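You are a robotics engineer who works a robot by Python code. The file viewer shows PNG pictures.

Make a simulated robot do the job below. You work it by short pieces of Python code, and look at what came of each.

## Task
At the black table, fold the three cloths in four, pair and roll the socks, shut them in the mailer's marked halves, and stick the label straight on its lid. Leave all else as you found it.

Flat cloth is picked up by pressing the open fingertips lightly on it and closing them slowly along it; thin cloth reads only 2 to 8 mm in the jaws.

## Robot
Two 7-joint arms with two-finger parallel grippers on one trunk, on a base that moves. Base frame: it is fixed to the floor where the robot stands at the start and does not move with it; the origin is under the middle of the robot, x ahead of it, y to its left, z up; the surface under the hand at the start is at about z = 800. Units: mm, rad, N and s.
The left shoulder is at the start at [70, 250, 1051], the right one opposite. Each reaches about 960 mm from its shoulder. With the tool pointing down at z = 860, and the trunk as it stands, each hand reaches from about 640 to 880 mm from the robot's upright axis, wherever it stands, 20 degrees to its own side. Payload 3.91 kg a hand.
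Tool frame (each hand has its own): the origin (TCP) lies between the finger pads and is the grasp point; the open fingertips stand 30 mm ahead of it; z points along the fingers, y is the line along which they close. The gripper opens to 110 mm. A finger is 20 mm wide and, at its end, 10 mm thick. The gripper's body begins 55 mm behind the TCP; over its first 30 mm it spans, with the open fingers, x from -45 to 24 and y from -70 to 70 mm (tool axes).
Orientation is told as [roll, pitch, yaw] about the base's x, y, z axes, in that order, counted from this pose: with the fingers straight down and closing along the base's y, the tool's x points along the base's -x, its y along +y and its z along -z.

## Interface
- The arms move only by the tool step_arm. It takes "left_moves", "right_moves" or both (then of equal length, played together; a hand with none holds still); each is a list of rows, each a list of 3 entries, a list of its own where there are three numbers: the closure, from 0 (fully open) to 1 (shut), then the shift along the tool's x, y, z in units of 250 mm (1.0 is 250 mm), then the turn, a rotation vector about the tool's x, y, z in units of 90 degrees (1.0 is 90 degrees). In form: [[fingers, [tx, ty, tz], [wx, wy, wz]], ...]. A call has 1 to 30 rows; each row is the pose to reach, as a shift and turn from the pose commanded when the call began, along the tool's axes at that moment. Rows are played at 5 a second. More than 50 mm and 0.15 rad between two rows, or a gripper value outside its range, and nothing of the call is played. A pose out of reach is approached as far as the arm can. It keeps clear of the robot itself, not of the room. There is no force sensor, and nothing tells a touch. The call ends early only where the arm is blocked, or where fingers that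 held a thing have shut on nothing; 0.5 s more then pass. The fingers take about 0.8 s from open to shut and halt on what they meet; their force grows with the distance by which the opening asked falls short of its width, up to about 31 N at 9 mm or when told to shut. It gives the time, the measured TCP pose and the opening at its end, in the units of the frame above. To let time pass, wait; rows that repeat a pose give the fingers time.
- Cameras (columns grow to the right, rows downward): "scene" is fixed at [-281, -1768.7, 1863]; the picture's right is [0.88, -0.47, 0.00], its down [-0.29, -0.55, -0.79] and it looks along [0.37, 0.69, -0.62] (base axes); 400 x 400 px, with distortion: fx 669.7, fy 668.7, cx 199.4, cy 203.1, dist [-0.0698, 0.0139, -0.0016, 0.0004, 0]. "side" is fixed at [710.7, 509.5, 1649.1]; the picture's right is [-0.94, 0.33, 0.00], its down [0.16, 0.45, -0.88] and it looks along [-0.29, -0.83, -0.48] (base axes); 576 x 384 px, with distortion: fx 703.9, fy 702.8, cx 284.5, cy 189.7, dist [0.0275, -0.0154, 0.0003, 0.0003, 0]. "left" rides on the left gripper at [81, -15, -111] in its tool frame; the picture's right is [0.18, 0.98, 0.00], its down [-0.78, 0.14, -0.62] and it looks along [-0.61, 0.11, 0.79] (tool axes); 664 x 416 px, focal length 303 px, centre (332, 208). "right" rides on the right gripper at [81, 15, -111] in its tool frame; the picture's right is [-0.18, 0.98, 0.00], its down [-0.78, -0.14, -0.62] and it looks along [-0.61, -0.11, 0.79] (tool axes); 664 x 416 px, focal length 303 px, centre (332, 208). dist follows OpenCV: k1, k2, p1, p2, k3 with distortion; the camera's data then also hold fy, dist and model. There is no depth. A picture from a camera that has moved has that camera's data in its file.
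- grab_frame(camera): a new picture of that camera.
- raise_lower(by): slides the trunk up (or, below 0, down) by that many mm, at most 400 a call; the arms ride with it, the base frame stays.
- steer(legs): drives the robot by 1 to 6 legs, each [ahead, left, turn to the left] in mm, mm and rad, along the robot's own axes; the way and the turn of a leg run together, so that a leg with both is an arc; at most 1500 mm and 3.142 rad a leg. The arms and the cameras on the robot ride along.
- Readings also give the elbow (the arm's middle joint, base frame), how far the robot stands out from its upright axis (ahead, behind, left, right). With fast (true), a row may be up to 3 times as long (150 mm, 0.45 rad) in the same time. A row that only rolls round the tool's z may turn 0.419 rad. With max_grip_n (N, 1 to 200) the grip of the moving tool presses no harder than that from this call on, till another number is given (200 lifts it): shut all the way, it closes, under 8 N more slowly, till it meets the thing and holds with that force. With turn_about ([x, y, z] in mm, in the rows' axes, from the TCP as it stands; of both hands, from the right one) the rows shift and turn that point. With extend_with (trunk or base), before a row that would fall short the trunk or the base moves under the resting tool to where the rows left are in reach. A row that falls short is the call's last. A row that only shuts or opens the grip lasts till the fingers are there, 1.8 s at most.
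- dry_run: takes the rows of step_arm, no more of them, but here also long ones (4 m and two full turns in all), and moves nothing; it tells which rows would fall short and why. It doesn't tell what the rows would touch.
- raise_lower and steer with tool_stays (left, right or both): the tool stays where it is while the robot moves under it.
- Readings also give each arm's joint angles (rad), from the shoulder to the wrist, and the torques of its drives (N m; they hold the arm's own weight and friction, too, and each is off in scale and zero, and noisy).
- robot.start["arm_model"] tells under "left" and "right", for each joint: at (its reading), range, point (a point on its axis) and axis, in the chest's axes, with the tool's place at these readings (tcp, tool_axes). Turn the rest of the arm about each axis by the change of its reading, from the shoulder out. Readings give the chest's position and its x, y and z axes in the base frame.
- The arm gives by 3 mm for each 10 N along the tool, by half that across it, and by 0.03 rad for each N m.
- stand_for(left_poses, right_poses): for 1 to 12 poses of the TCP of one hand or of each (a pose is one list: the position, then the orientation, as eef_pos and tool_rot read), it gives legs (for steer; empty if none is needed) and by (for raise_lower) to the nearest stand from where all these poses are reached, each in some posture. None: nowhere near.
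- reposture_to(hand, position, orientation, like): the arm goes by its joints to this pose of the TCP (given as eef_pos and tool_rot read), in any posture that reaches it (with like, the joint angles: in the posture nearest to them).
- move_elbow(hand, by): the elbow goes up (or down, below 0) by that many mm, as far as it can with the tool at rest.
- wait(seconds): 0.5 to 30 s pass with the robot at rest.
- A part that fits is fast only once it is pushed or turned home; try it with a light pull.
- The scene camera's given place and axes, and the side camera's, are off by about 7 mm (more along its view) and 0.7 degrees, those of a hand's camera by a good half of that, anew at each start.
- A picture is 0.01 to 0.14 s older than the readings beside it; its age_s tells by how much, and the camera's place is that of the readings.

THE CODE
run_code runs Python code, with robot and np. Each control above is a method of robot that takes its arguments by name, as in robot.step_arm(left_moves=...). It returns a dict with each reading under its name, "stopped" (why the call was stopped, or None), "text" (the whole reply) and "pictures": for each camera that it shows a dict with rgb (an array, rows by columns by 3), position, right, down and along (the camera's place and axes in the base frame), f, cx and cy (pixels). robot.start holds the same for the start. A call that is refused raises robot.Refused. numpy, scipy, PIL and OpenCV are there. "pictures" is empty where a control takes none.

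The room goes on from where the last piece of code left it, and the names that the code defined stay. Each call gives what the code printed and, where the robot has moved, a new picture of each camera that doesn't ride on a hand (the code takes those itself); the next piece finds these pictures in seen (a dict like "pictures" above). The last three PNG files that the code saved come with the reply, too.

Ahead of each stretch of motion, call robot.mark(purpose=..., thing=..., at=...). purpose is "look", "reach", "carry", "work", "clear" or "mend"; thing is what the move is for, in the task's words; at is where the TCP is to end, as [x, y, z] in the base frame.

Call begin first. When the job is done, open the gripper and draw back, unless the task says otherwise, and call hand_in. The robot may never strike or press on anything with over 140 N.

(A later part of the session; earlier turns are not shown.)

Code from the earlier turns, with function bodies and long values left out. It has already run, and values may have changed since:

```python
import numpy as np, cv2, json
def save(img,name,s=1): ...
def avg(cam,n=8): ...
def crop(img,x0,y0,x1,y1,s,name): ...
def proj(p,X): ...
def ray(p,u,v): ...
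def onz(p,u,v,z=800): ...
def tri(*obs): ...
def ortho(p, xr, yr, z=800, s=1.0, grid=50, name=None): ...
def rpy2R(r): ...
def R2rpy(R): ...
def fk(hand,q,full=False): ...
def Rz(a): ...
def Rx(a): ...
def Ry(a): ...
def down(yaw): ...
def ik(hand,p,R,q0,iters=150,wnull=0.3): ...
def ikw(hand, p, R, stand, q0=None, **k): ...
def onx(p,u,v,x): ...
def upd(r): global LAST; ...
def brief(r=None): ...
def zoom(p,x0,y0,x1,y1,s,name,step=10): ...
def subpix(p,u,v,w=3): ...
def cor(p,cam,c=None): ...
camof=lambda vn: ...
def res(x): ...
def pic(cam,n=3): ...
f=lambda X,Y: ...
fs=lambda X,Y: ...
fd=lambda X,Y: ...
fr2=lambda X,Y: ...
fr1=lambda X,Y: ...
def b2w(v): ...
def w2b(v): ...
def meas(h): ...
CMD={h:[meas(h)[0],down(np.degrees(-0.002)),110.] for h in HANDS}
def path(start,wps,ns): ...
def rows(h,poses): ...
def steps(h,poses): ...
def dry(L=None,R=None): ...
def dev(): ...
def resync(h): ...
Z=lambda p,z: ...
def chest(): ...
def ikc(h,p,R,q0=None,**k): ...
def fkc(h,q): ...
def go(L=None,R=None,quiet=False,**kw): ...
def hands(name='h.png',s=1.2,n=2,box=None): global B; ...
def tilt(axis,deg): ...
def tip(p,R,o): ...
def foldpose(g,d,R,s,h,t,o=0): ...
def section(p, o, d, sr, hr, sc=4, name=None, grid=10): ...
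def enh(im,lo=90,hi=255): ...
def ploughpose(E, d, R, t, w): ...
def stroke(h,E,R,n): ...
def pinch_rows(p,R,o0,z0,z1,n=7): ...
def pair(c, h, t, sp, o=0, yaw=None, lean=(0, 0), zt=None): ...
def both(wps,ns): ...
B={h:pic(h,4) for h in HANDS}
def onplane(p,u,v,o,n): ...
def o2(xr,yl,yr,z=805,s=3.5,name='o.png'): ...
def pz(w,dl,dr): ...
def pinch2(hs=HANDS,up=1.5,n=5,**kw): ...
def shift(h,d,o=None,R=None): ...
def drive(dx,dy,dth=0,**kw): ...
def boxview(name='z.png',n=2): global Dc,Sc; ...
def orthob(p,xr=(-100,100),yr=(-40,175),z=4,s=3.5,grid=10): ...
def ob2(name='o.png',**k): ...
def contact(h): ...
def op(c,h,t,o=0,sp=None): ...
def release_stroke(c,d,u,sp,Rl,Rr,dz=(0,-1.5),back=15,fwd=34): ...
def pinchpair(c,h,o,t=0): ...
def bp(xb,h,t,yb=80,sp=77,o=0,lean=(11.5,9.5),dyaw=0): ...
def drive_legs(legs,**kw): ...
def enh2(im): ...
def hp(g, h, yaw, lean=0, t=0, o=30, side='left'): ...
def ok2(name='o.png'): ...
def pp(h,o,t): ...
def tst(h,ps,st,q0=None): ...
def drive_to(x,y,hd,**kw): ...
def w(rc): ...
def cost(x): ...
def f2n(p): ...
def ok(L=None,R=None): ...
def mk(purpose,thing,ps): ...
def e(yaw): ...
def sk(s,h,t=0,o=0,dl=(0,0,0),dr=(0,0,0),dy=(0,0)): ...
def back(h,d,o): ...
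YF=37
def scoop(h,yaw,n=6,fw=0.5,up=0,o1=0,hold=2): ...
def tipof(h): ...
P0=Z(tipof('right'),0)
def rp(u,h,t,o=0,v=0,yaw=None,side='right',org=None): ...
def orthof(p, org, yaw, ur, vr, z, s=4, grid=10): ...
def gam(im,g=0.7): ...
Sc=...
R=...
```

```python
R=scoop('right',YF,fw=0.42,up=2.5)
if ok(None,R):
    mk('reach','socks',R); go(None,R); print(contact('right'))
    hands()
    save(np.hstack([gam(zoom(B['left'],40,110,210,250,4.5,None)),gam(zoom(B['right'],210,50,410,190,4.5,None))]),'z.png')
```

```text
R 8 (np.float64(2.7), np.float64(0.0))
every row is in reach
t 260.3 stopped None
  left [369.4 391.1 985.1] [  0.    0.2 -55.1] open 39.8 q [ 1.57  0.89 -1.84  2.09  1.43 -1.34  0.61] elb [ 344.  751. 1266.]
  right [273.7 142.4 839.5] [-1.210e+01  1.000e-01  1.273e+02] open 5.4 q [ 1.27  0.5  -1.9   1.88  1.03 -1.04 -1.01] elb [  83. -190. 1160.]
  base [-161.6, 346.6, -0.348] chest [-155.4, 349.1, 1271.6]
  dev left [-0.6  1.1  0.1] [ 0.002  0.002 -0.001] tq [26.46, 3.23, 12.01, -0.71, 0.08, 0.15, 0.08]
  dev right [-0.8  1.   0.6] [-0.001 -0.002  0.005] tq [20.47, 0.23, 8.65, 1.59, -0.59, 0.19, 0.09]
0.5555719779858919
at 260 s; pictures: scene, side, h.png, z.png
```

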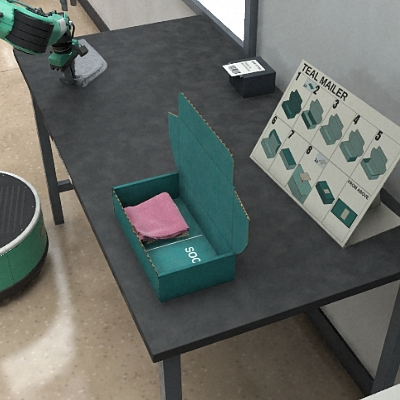

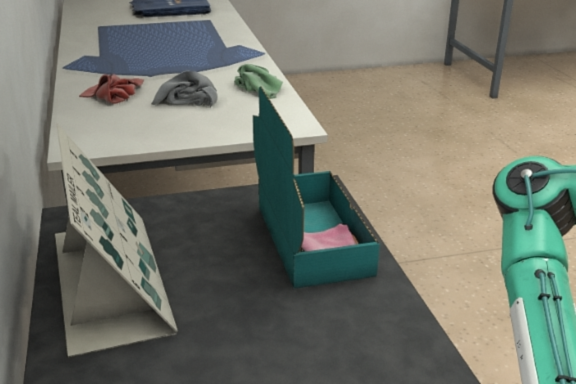

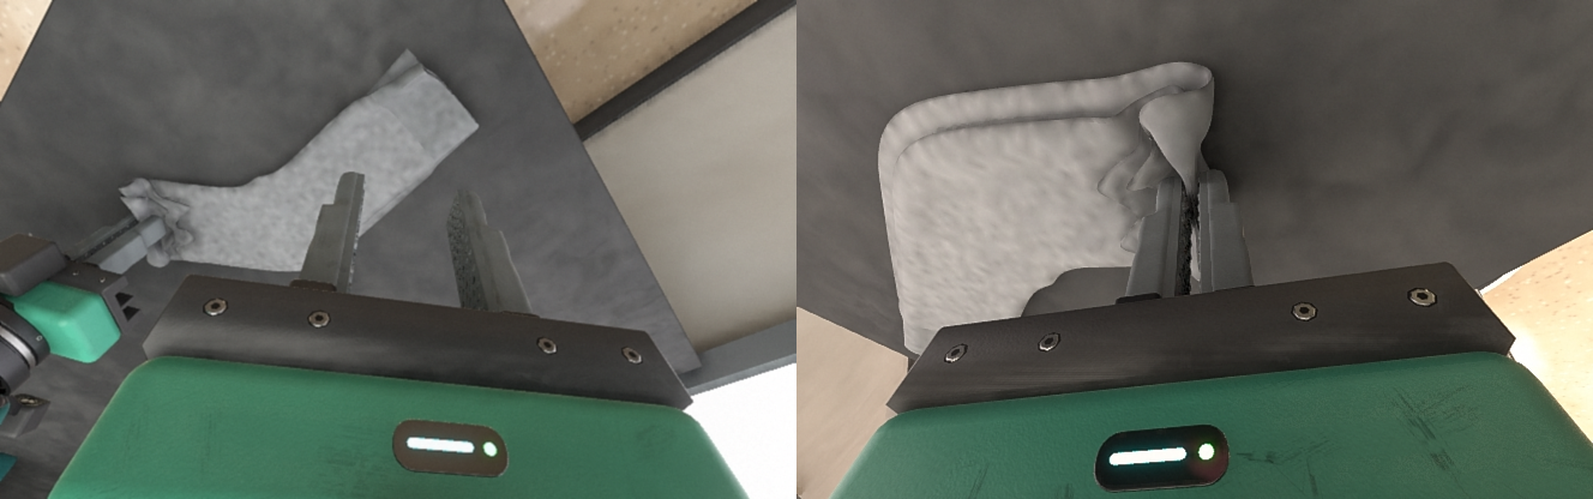

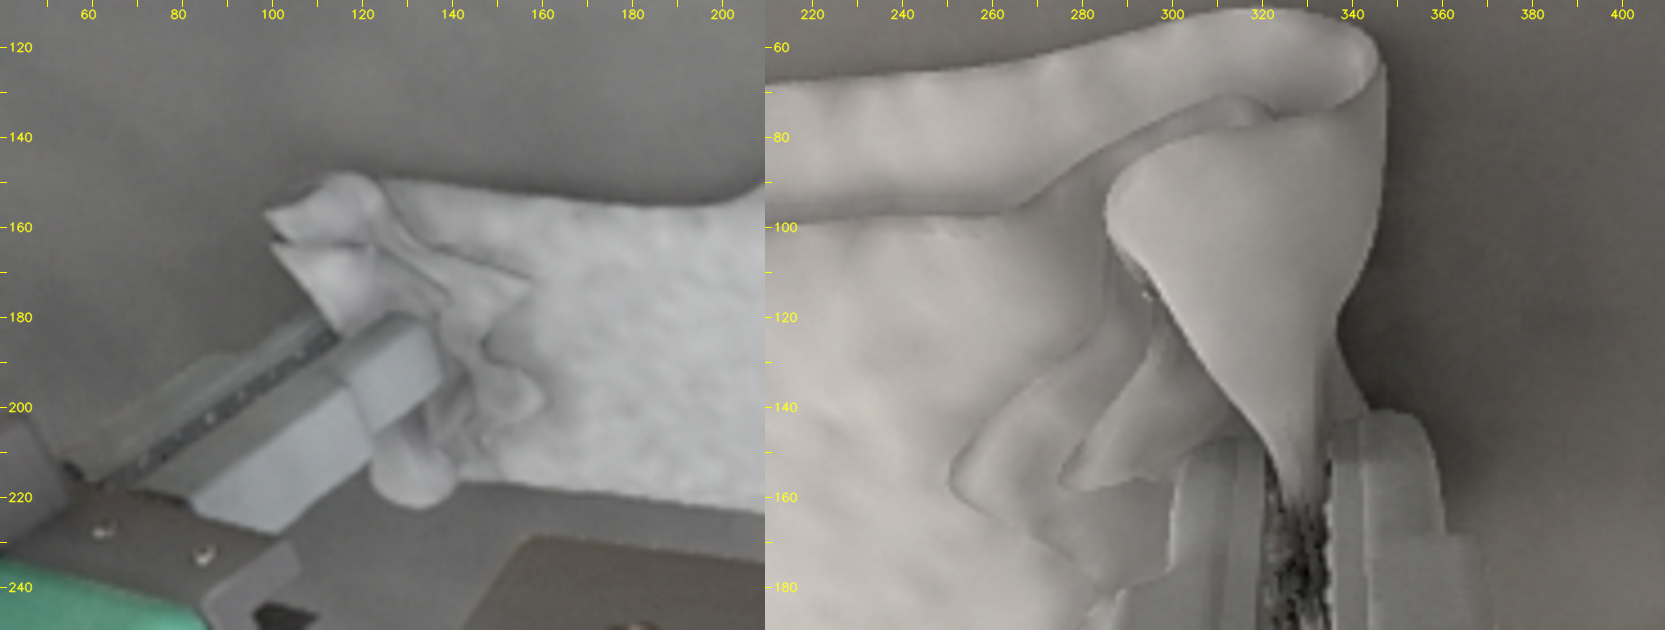

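```python
R=path(CMD['right'],[rp(53,26,2,v=-3),rp(73,41,-19,v=-2),rp(102,25,-44,v=-1)],[2,3,4])
if ok(None,R):
    mk('work','socks',R); go(None,R); print(contact('right'))
    hands(); Sc=pic('scene',6)
    save(np.hstack([gam(zoom(B['left'],60,110,230,250,4.5,None)),gam(zoom(B['right'],210,40,410,180,4.5,None))]),'z.png')
    save(np.hstack([gam(orthof(p,P0,YF,(20,180),(-70,70),820,s=3.3)) for p in (B['left'],B['right'],Sc)]),'o.png')
```

```text
R 9 (np.float64(14.1), np.float64(0.122))
every row is in reach
t 262.6 stopped None
  left [369.9 391.8 985.1] [ -0.1   0.1 -55. ] open 39.8 q [ 1.57  0.89 -1.84  2.09  1.43 -1.34  0.61] elb [ 345.  750. 1266.]
  right [336.9 192.5 851.5] [ 4.410e+01 -1.000e-01  1.271e+02] open 4.8 q [ 1.29 -0.16 -1.99  0.96  1.68 -1.87 -1.4 ] elb [ 200.   40. 1155.]
  base [-161.6, 346.7, -0.348] chest [-154.0, 350.5, 1271.2]
  dev left [-0.1  1.8  0.1] [ 0.     0.003 -0.   ] tq [26.41, 2.31, 12.11, -0.92, 0.13, 0.14, 0.16]
  dev right [ 0.4  1.9 -0.1] [0.    0.003 0.001] tq [24.29, -3.01, 6.15, -0.74, -0.02, -0.77, 0.14]
-0.08019401015951644
at 263 s; pictures: scene, side, h.png, z.png, o.png
```

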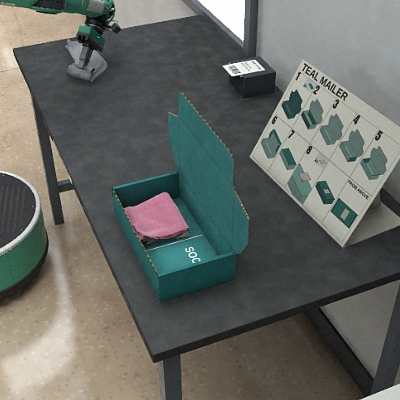

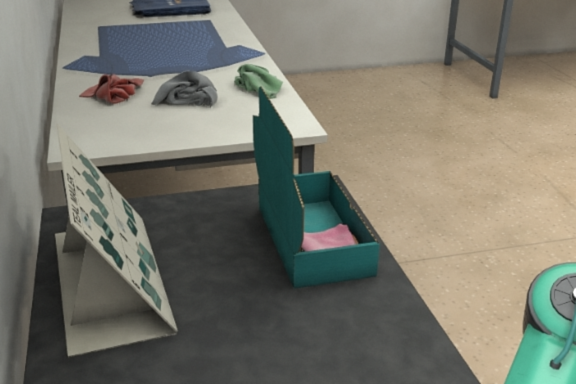

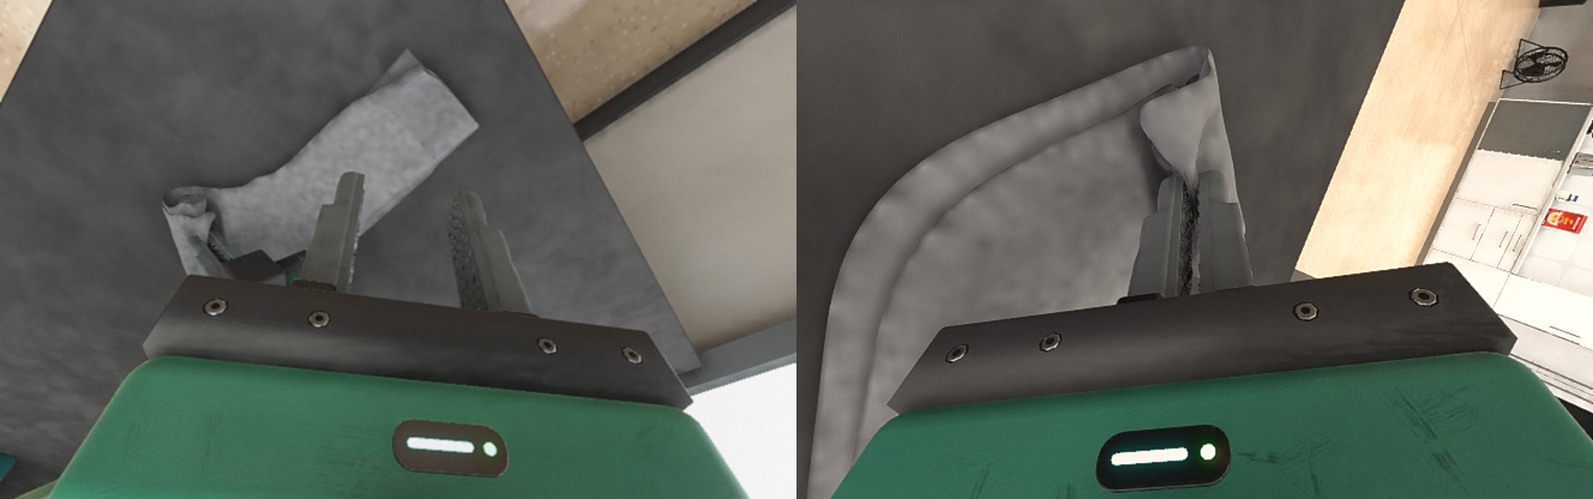

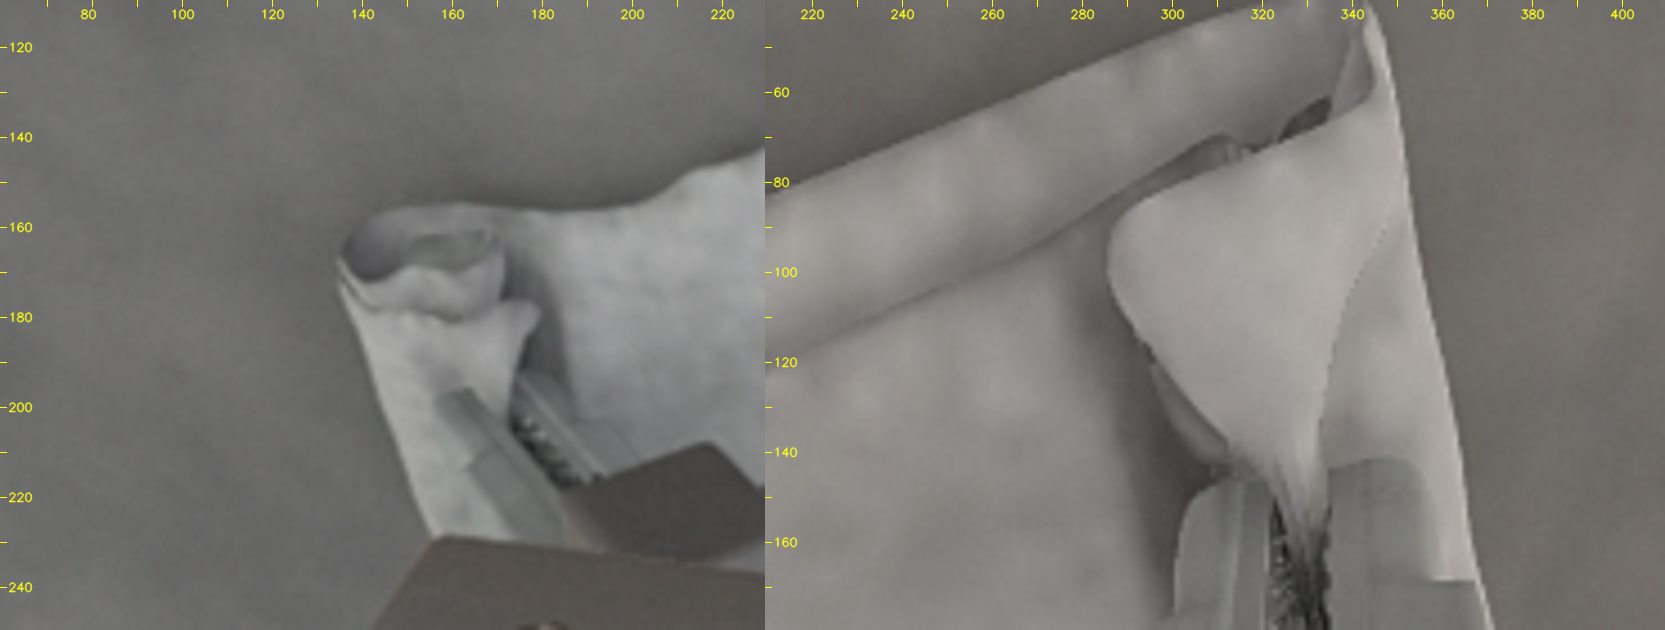

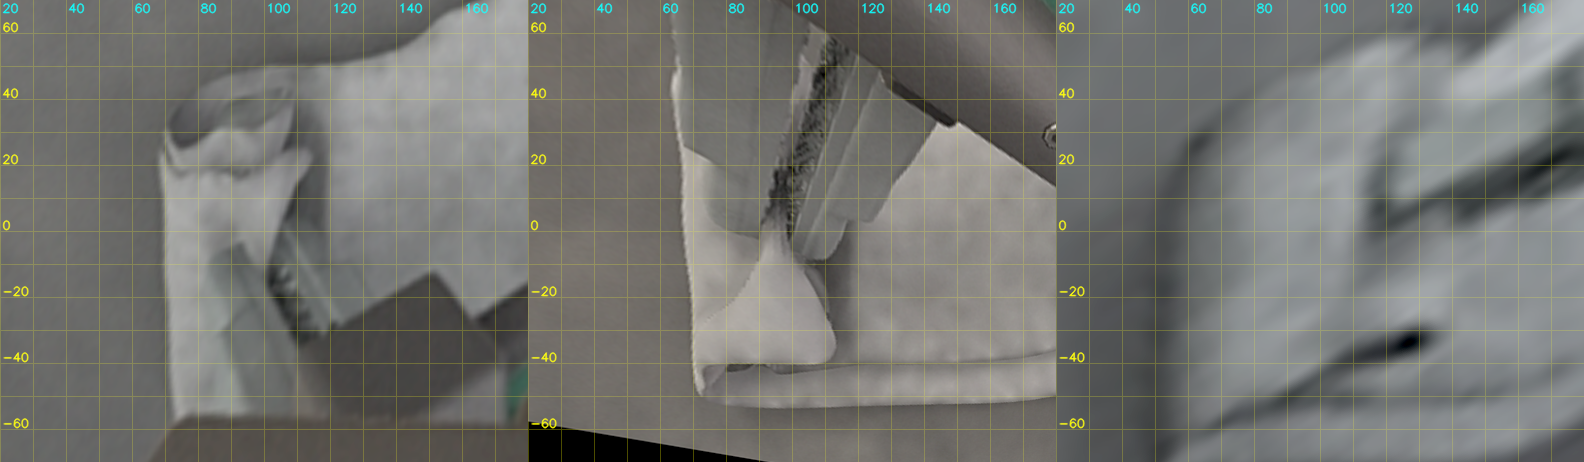

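```python
R=path(CMD['right'],[rp(105,22,-44,v=-1),rp(101,27,-44,v=-1,o=18),rp(126,46,-40,v=-2,o=20),hp((375,130,0),85,30,t=-16,o=28,side='right'),hp((385,40,0),110,22,lean=22,t=0,o=30,side='right'),hp((385,35,0),110,22,lean=24,t=0,o=30,side='right')],[1,2,3,4,5,3])
L=path(CMD['left'],[CMD['left'],hp((335,300,0),135,42,t=4,o=42),rp(84,66,12,o=44,v=-2,yaw=37,side='left')],[8,4,6])
g=P0+e(YF)*84+e(YF+90)*-2
L=path(CMD['left'],[CMD['left'],hp((335,300,0),135,40,t=4,o=42),hp(g,66,45,t=12,o=44)],[8,4,6])
print(min(np.linalg.norm((a[0]-90*a[1][:,2])-(b[0]-90*b[1][:,2])) for a,b in zip(L,R)))
if ok(L,R):
    mk('work','socks',L); go(L,R)
    hands(); Sc=pic('scene',6)
    save(np.hstack([gam(orthof(p,P0,YF,(20,180),(-70,70),822,s=3.3)) for p in (B['left'],B['right'],Sc)]),'o.png')
```

```text
199.50325758465016
L 18 (np.float64(32.7), np.float64(0.028))
R 18 (np.float64(27.2), np.float64(0.109))
every row is in reach
t 267.4 stopped None
  left [301.3 162.4 900.7] [ 12.   -0.1 -44.8] open 42.7 q [ 1.42  0.17 -1.88  1.7   1.28 -1.45  1.18] elb [ 377.  472. 1206.]
  right [389.1  23.5 942.4] [ -0.2 -23.9 112.1] open 29.1 q [ 1.35  0.52 -1.61  1.35  1.84 -1.35 -1.55] elb [  84. -199. 1193.]
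  base [-161.6, 346.6, -0.348] chest [-154.7, 347.1, 1271.6]
  dev left [-0.4  0.3  0.4] [-0.002 -0.001  0.003] tq [32.68, 1.88, 12.64, -0.22, -0.03, -0.04, 0.04]
  dev right [-0.5 -0.2 -0. ] [-0.001 -0.003  0.001] tq [25.7, 0.11, 9.11, 1.01, 0.28, 0.02, 0.12]
at 267 s; pictures: scene, side, h.png, o.png
```

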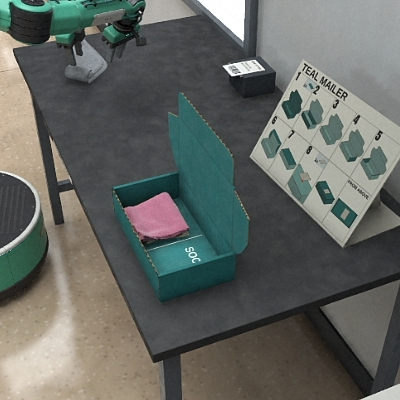

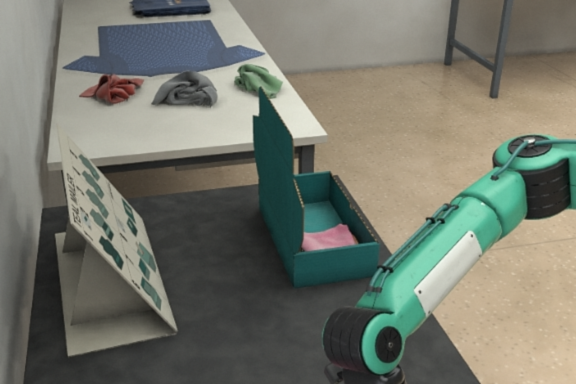

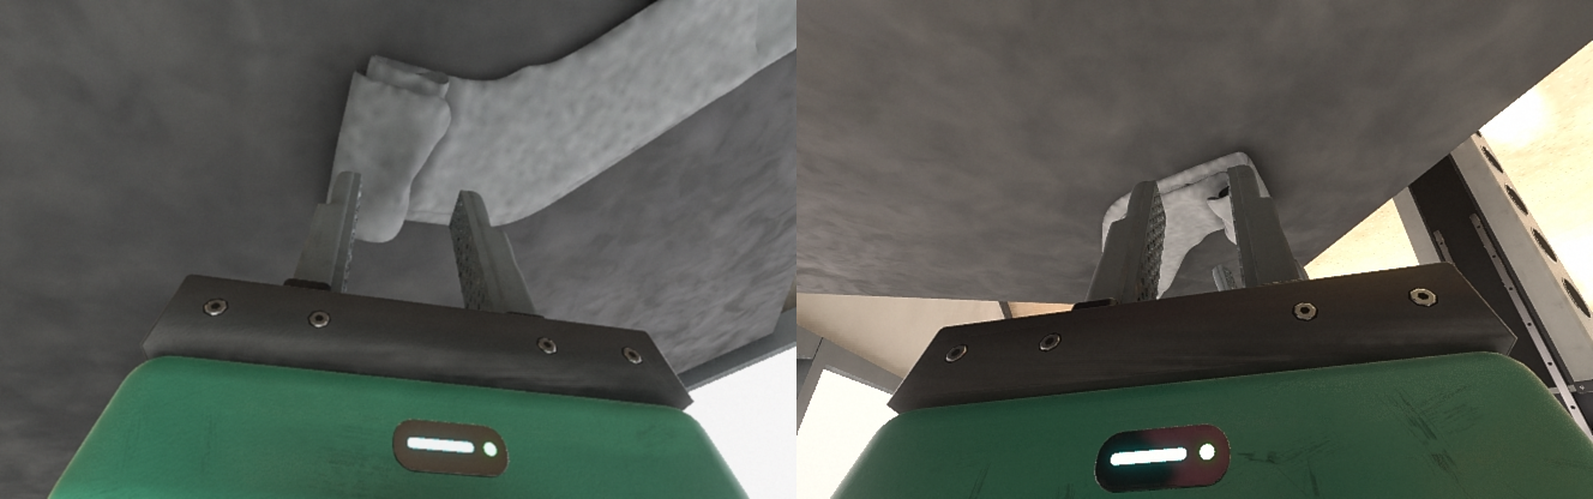

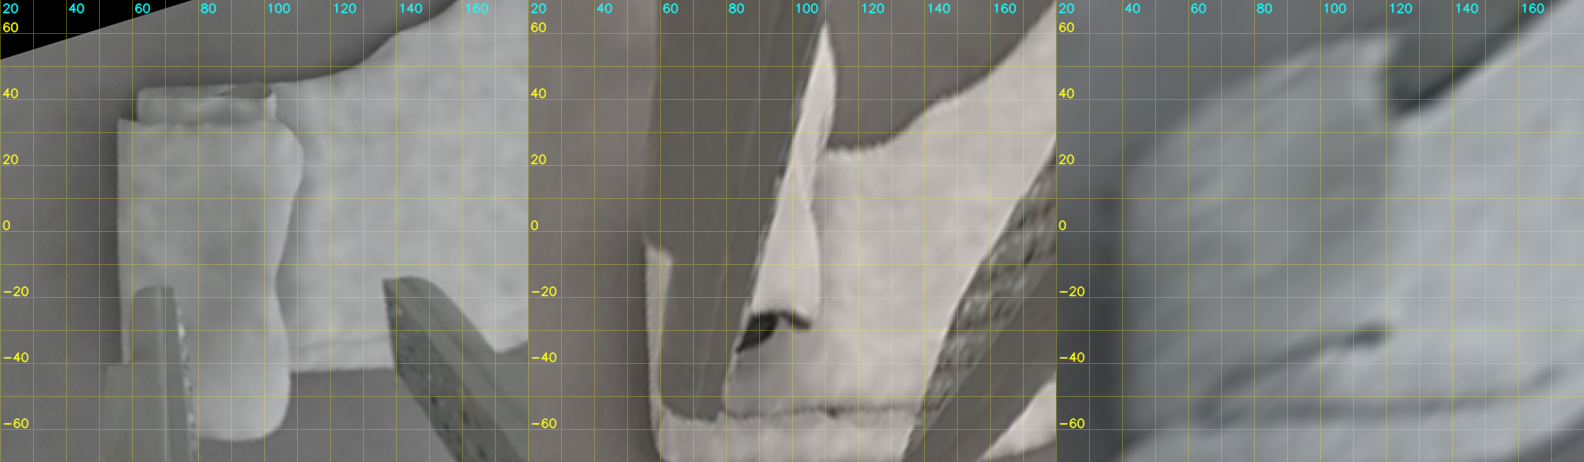

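```python
save(np.hstack([gam(zoom(B['left'],250,30,420,220,4.5,None)),gam(zoom(B['right'],300,110,410,210,8.55,None))[:855]]),'z.png')
def uvz(p,org=None,yaw=None):
    org=P0 if org is None else org; yaw=YF if yaw is None else yaw
    d=np.array(p,float)-org; return np.array([d@e(yaw),d@e(yaw+90),p[2]]).round(1)
print(uvz(B['left']['position']),uvz(B['right']['position']),uvz(Sc['position']))
```

```text
[  25.3   72.9 1007. ] [  21.5 -271.9 1011. ] [-1554.4 -1203.6  1860.2]
at 267 s; pictures: z.png
```

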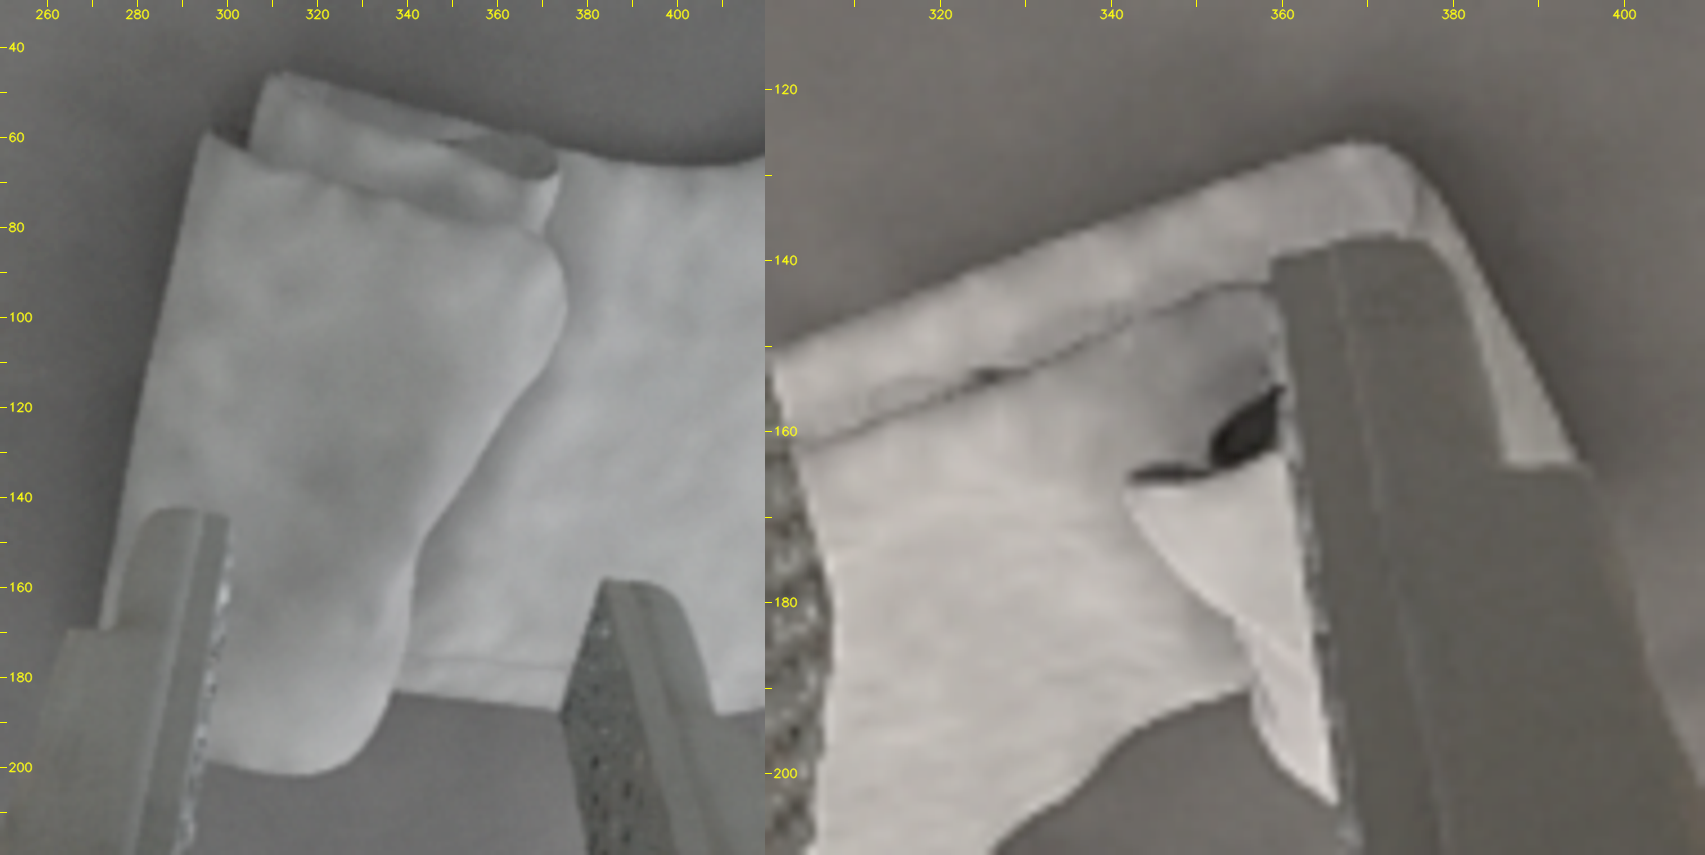

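```python
def lp(u,v,h,yaw,t,o=0): return hp(P0+e(YF)*u+e(YF+90)*v,h,yaw,t=t,o=o,side='left')
L=path(CMD['left'],[lp(57,-4,33,38,15,46),lp(66,-4,5,38,15,46)],[3,4])
if ok(L,None):
    mk('reach','socks',L); go(L,None); print(contact('left'))
    hands()
    save(np.hstack([gam(zoom(B['left'],230,40,430,220,4.5,None)),gam(zoom(B['right'],300,110,410,210,8.1,None))[:810]]),'z.png')
```

```text
L 7 (np.float64(18.7), np.float64(0.044))
every row is in reach
t 269.3 stopped None
  left [286.5 149.1 840.6] [ 14.9   0.1 -52.1] open 45.6 q [ 1.35  0.08 -1.98  1.61  1.18 -1.4   1.11] elb [ 361.  439. 1176.]
  right [388.6  23.5 942.4] [ -0.2 -23.9 112.1] open 29.1 q [ 1.35  0.52 -1.61  1.35  1.84 -1.35 -1.55] elb [  84. -199. 1192.]
  base [-161.6, 346.6, -0.348] chest [-155.5, 347.2, 1271.5]
  dev left [-0.3 -0.2  1.6] [ 0.     0.003 -0.001] tq [29.45, 0.72, 10.22, -0.7, -0.2, 0.16, 0.1]
  dev right [-1.  -0.2 -0. ] [-0.001 -0.003  0.001] tq [25.44, 0.24, 9.48, 0.24, 0.38, -0.11, 0.1]
1.6222252113279865
at 269 s; pictures: scene, side, h.png, z.png
```

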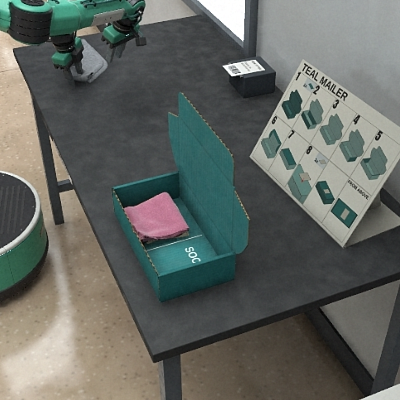

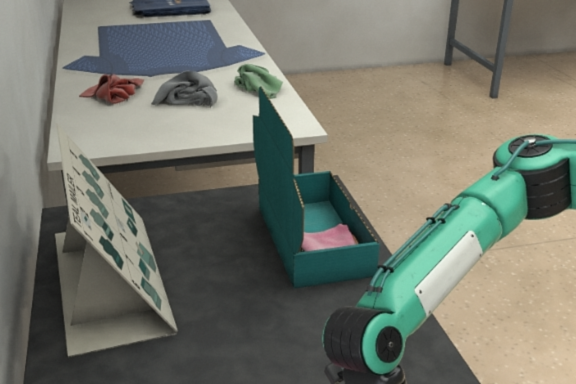

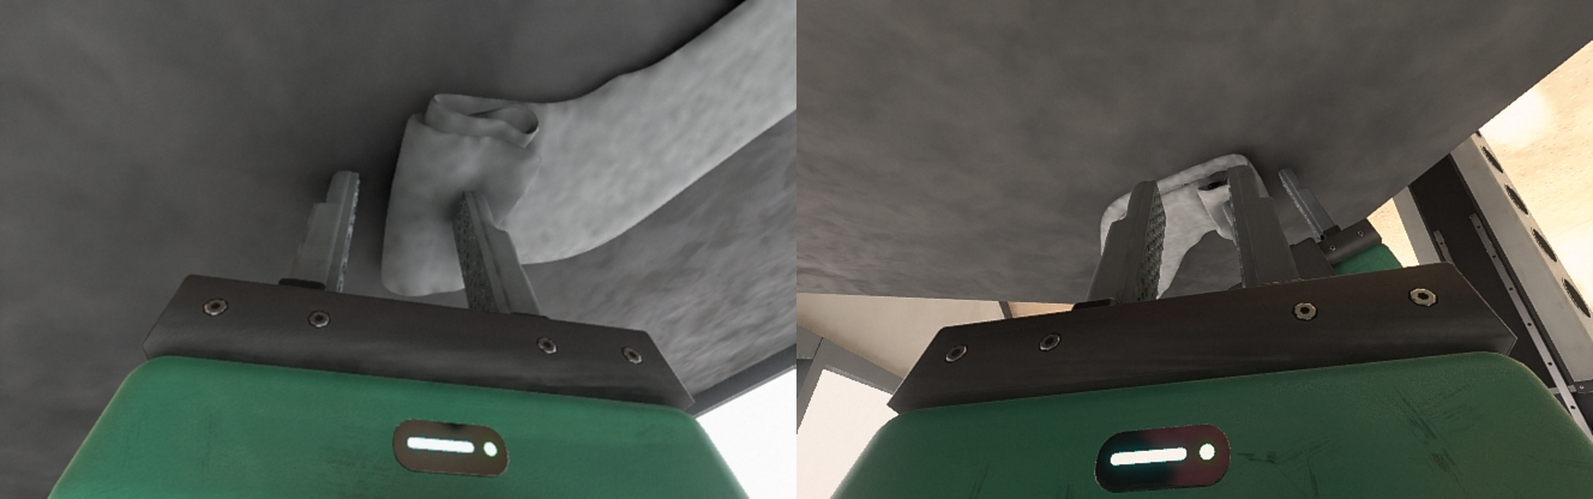

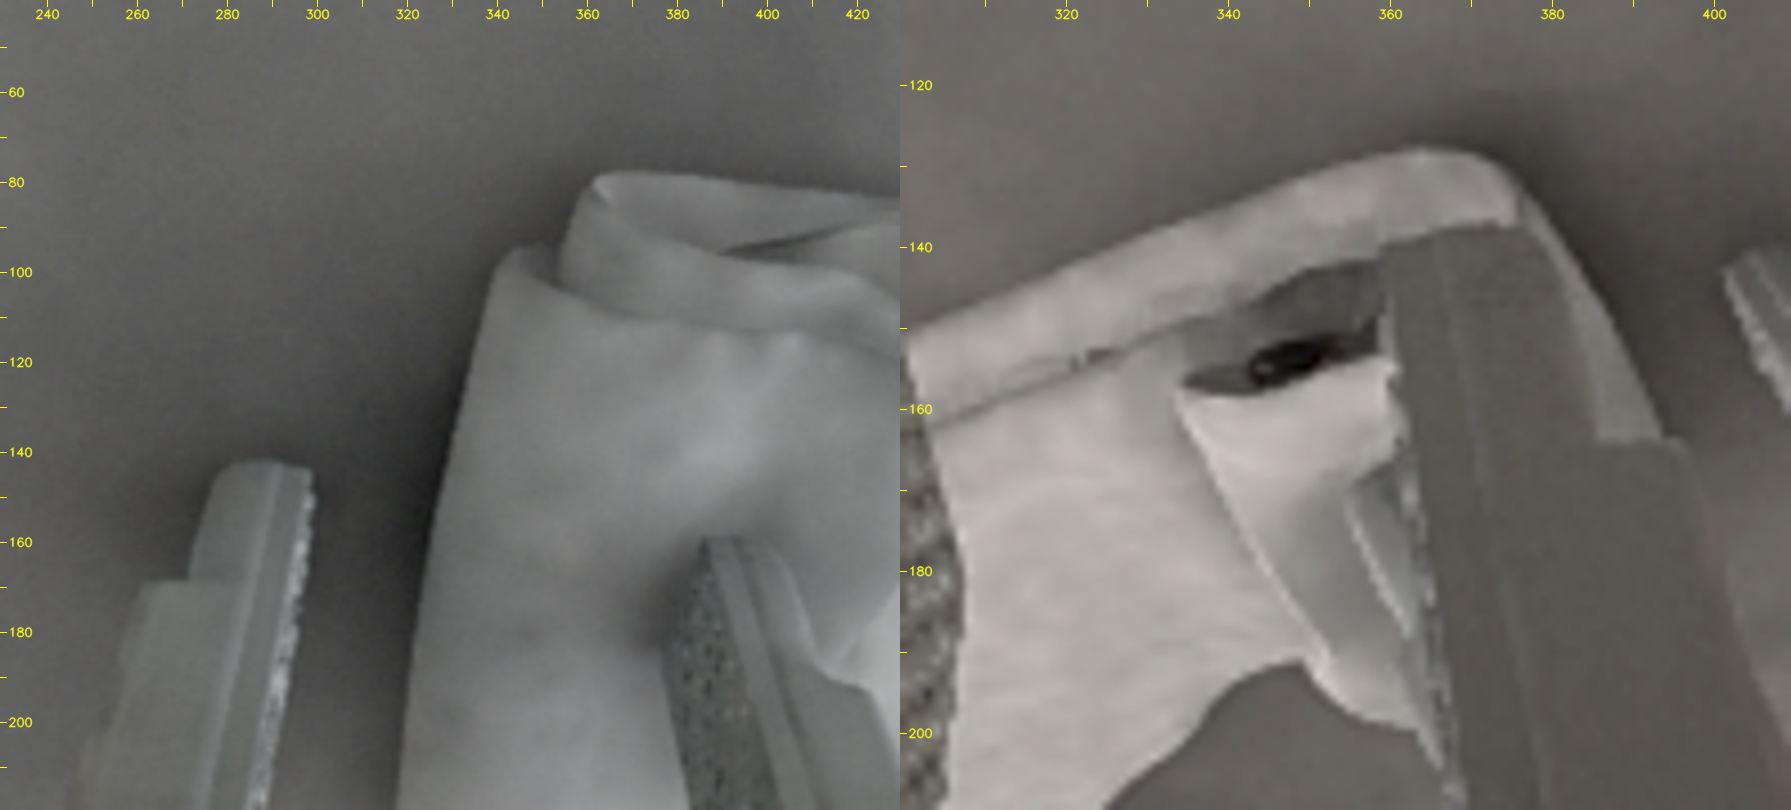

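```python
L=scoop('left',38,fw=0.44,up=2.0)
if ok(L,None):
    mk('reach','socks',L); go(L,None); print(contact('left'), uvz(tipof('left')))
    hands()
    save(np.hstack([gam(zoom(B['left'],230,40,430,220,4.5,None)),gam(zoom(B['right'],300,110,410,210,8.1,None))[:810]]),'z.png')
```

```text
L 8 (np.float64(3.4), np.float64(0.0))
every row is in reach
t 270.9 stopped None
  left [300.4 160.2 842.4] [ 15.    0.2 -52.1] open 8.2 q [ 1.36  0.11 -1.98  1.62  1.18 -1.4   1.08] elb [ 366.  452. 1179.]
  right [388.9  23.4 942.4] [ -0.2 -23.9 112.1] open 29.1 q [ 1.35  0.52 -1.61  1.35  1.84 -1.35 -1.55] elb [  84. -199. 1192.]
  base [-161.6, 346.6, -0.348] chest [-155.2, 347.0, 1271.3]
  dev left [-0.6 -0.2  0.8] [ 0.002  0.002 -0.001] tq [30.56, 1.78, 10.28, -0.97, -0.08, -0.13, 0.05]
  dev right [-0.7 -0.3 -0. ] [-0.001 -0.003  0.001] tq [25.58, 0.72, 9.4, 0.62, 0.23, -0.05, 0.11]
0.822225211328032 [ 84.   -3.7 812.6]
at 271 s; pictures: scene, side, h.png, z.png
```

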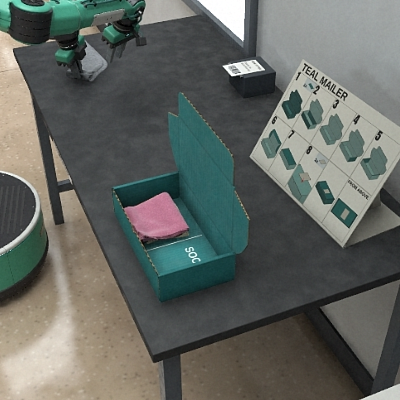

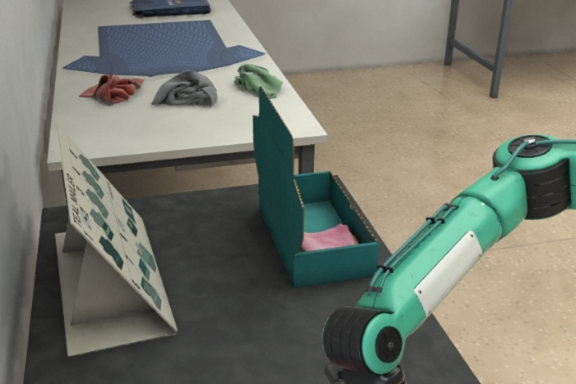

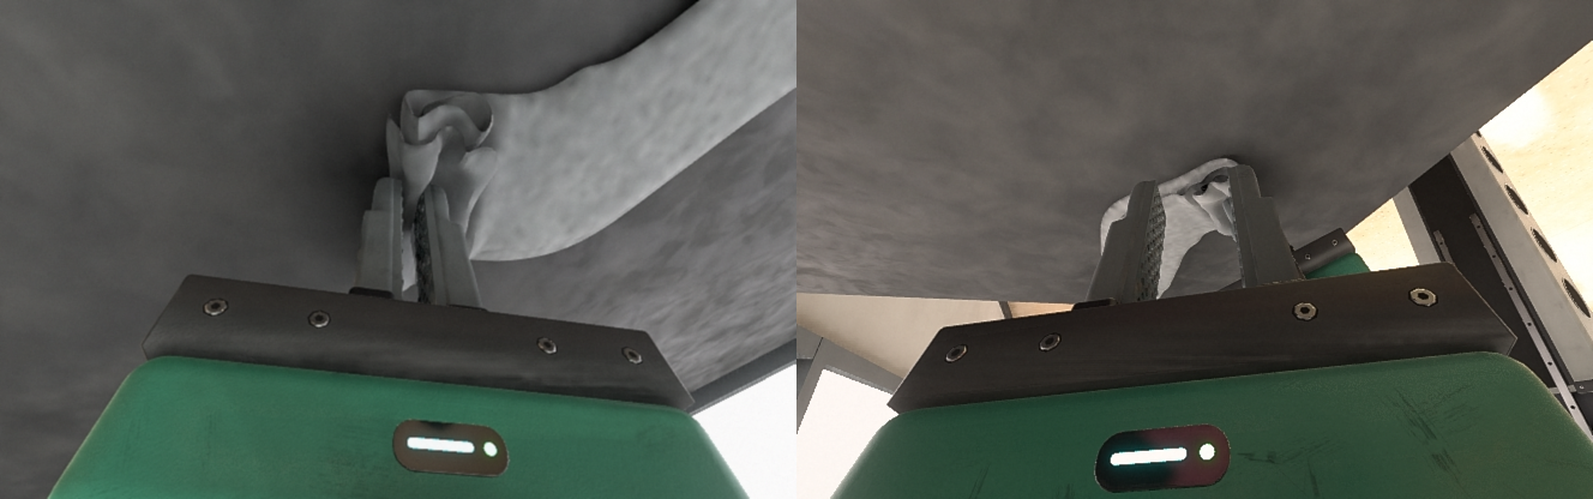

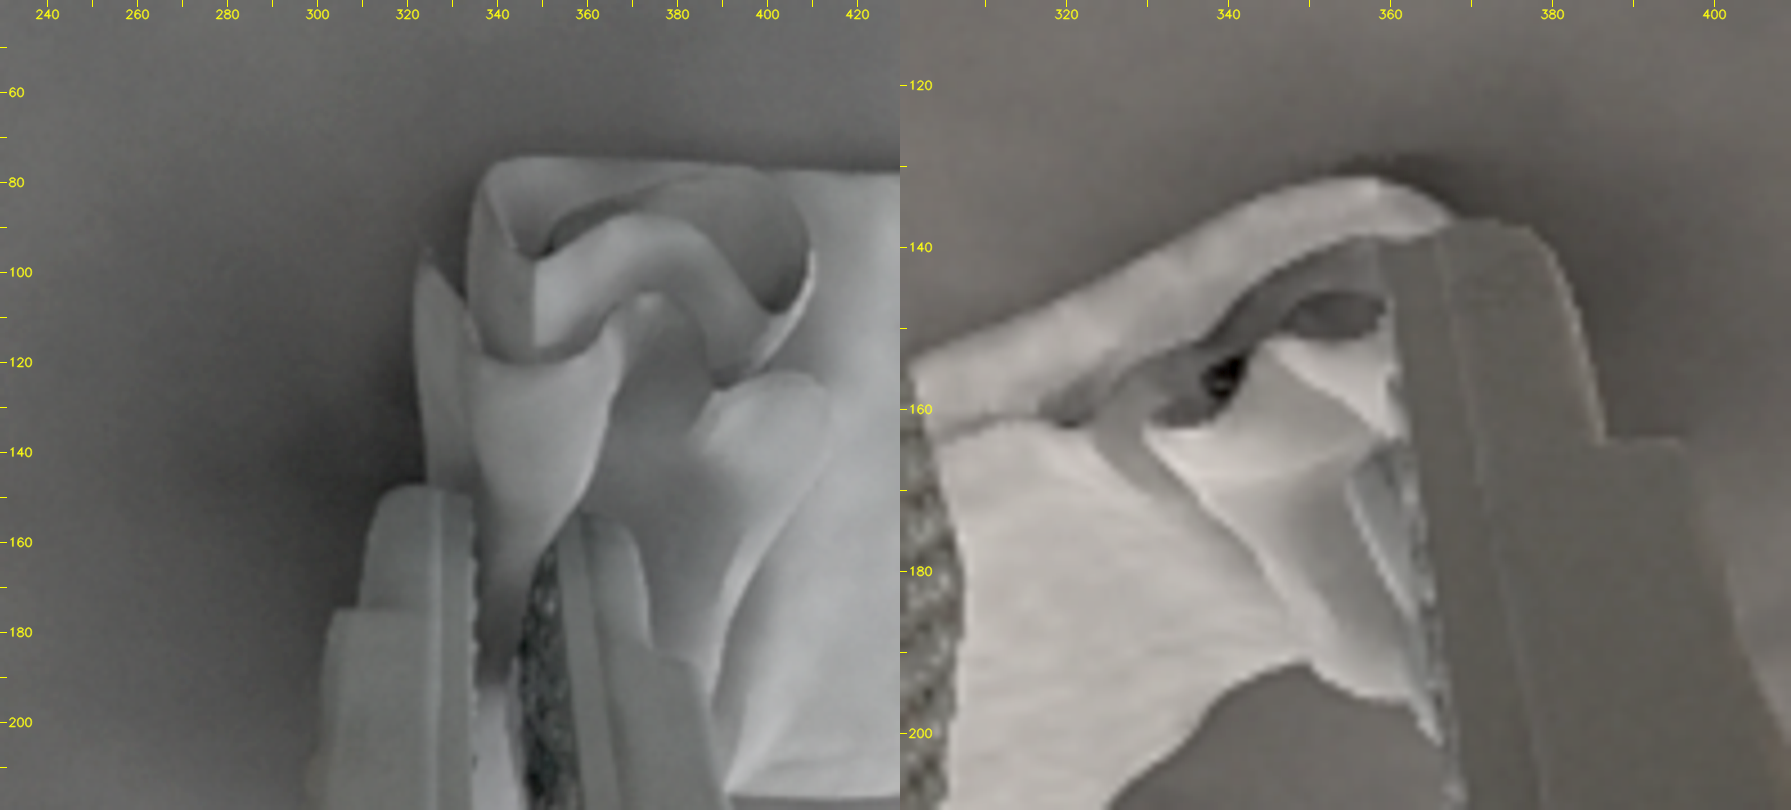

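```python
L=path(CMD['left'],[lp(88,-4,32,40,1),lp(112,-3,47,46,-20),lp(148,2,31,55,-46)],[2,3,4])
if ok(L,None):
    mk('work','socks',L); go(L,None); print(contact('left'), uvz(tipof('left')))
    hands(); Sc=pic('scene',6)
    save(np.hstack([gam(zoom(B['left'],230,40,430,220,4.5,None)),gam(zoom(B['right'],260,110,370,210,8.1,None))[:810]]),'z.png')
    save(np.hstack([gam(orthof(p,P0,YF,(60,230),(-70,90),822,s=3.1)) for p in (B['left'],B['right'],Sc)]),'o.png')
```

```text
L 9 (np.float64(15.8), np.float64(0.127))
every row is in reach
t 273.3 stopped None
  left [367.6 227.9 857.1] [-46.1  -0.1 -35.1] open 4.8 q [ 1.    0.66 -1.49  1.57  1.9  -0.89  0.31] elb [ 331.  680. 1096.]
  right [389.3  24.  942.5] [ -0.2 -23.9 112.1] open 29.1 q [ 1.35  0.52 -1.61  1.34  1.84 -1.35 -1.55] elb [  84. -199. 1193.]
  base [-161.6, 346.6, -0.348] chest [-154.7, 347.9, 1271.9]
  dev left [0.4 2.  0.3] [-0.003 -0.    -0.001] tq [29.95, 6.66, 11.42, 1.23, 0.38, 0.34, 0.15]
  dev right [-0.3  0.3  0.1] [-0.001 -0.003  0.001] tq [25.32, 0.62, 9.51, 0.63, 0.29, -0.05, 0.08]
0.26024888623010156 [148.   2. 836.]
at 273 s; pictures: scene, side, h.png, z.png, o.png
```

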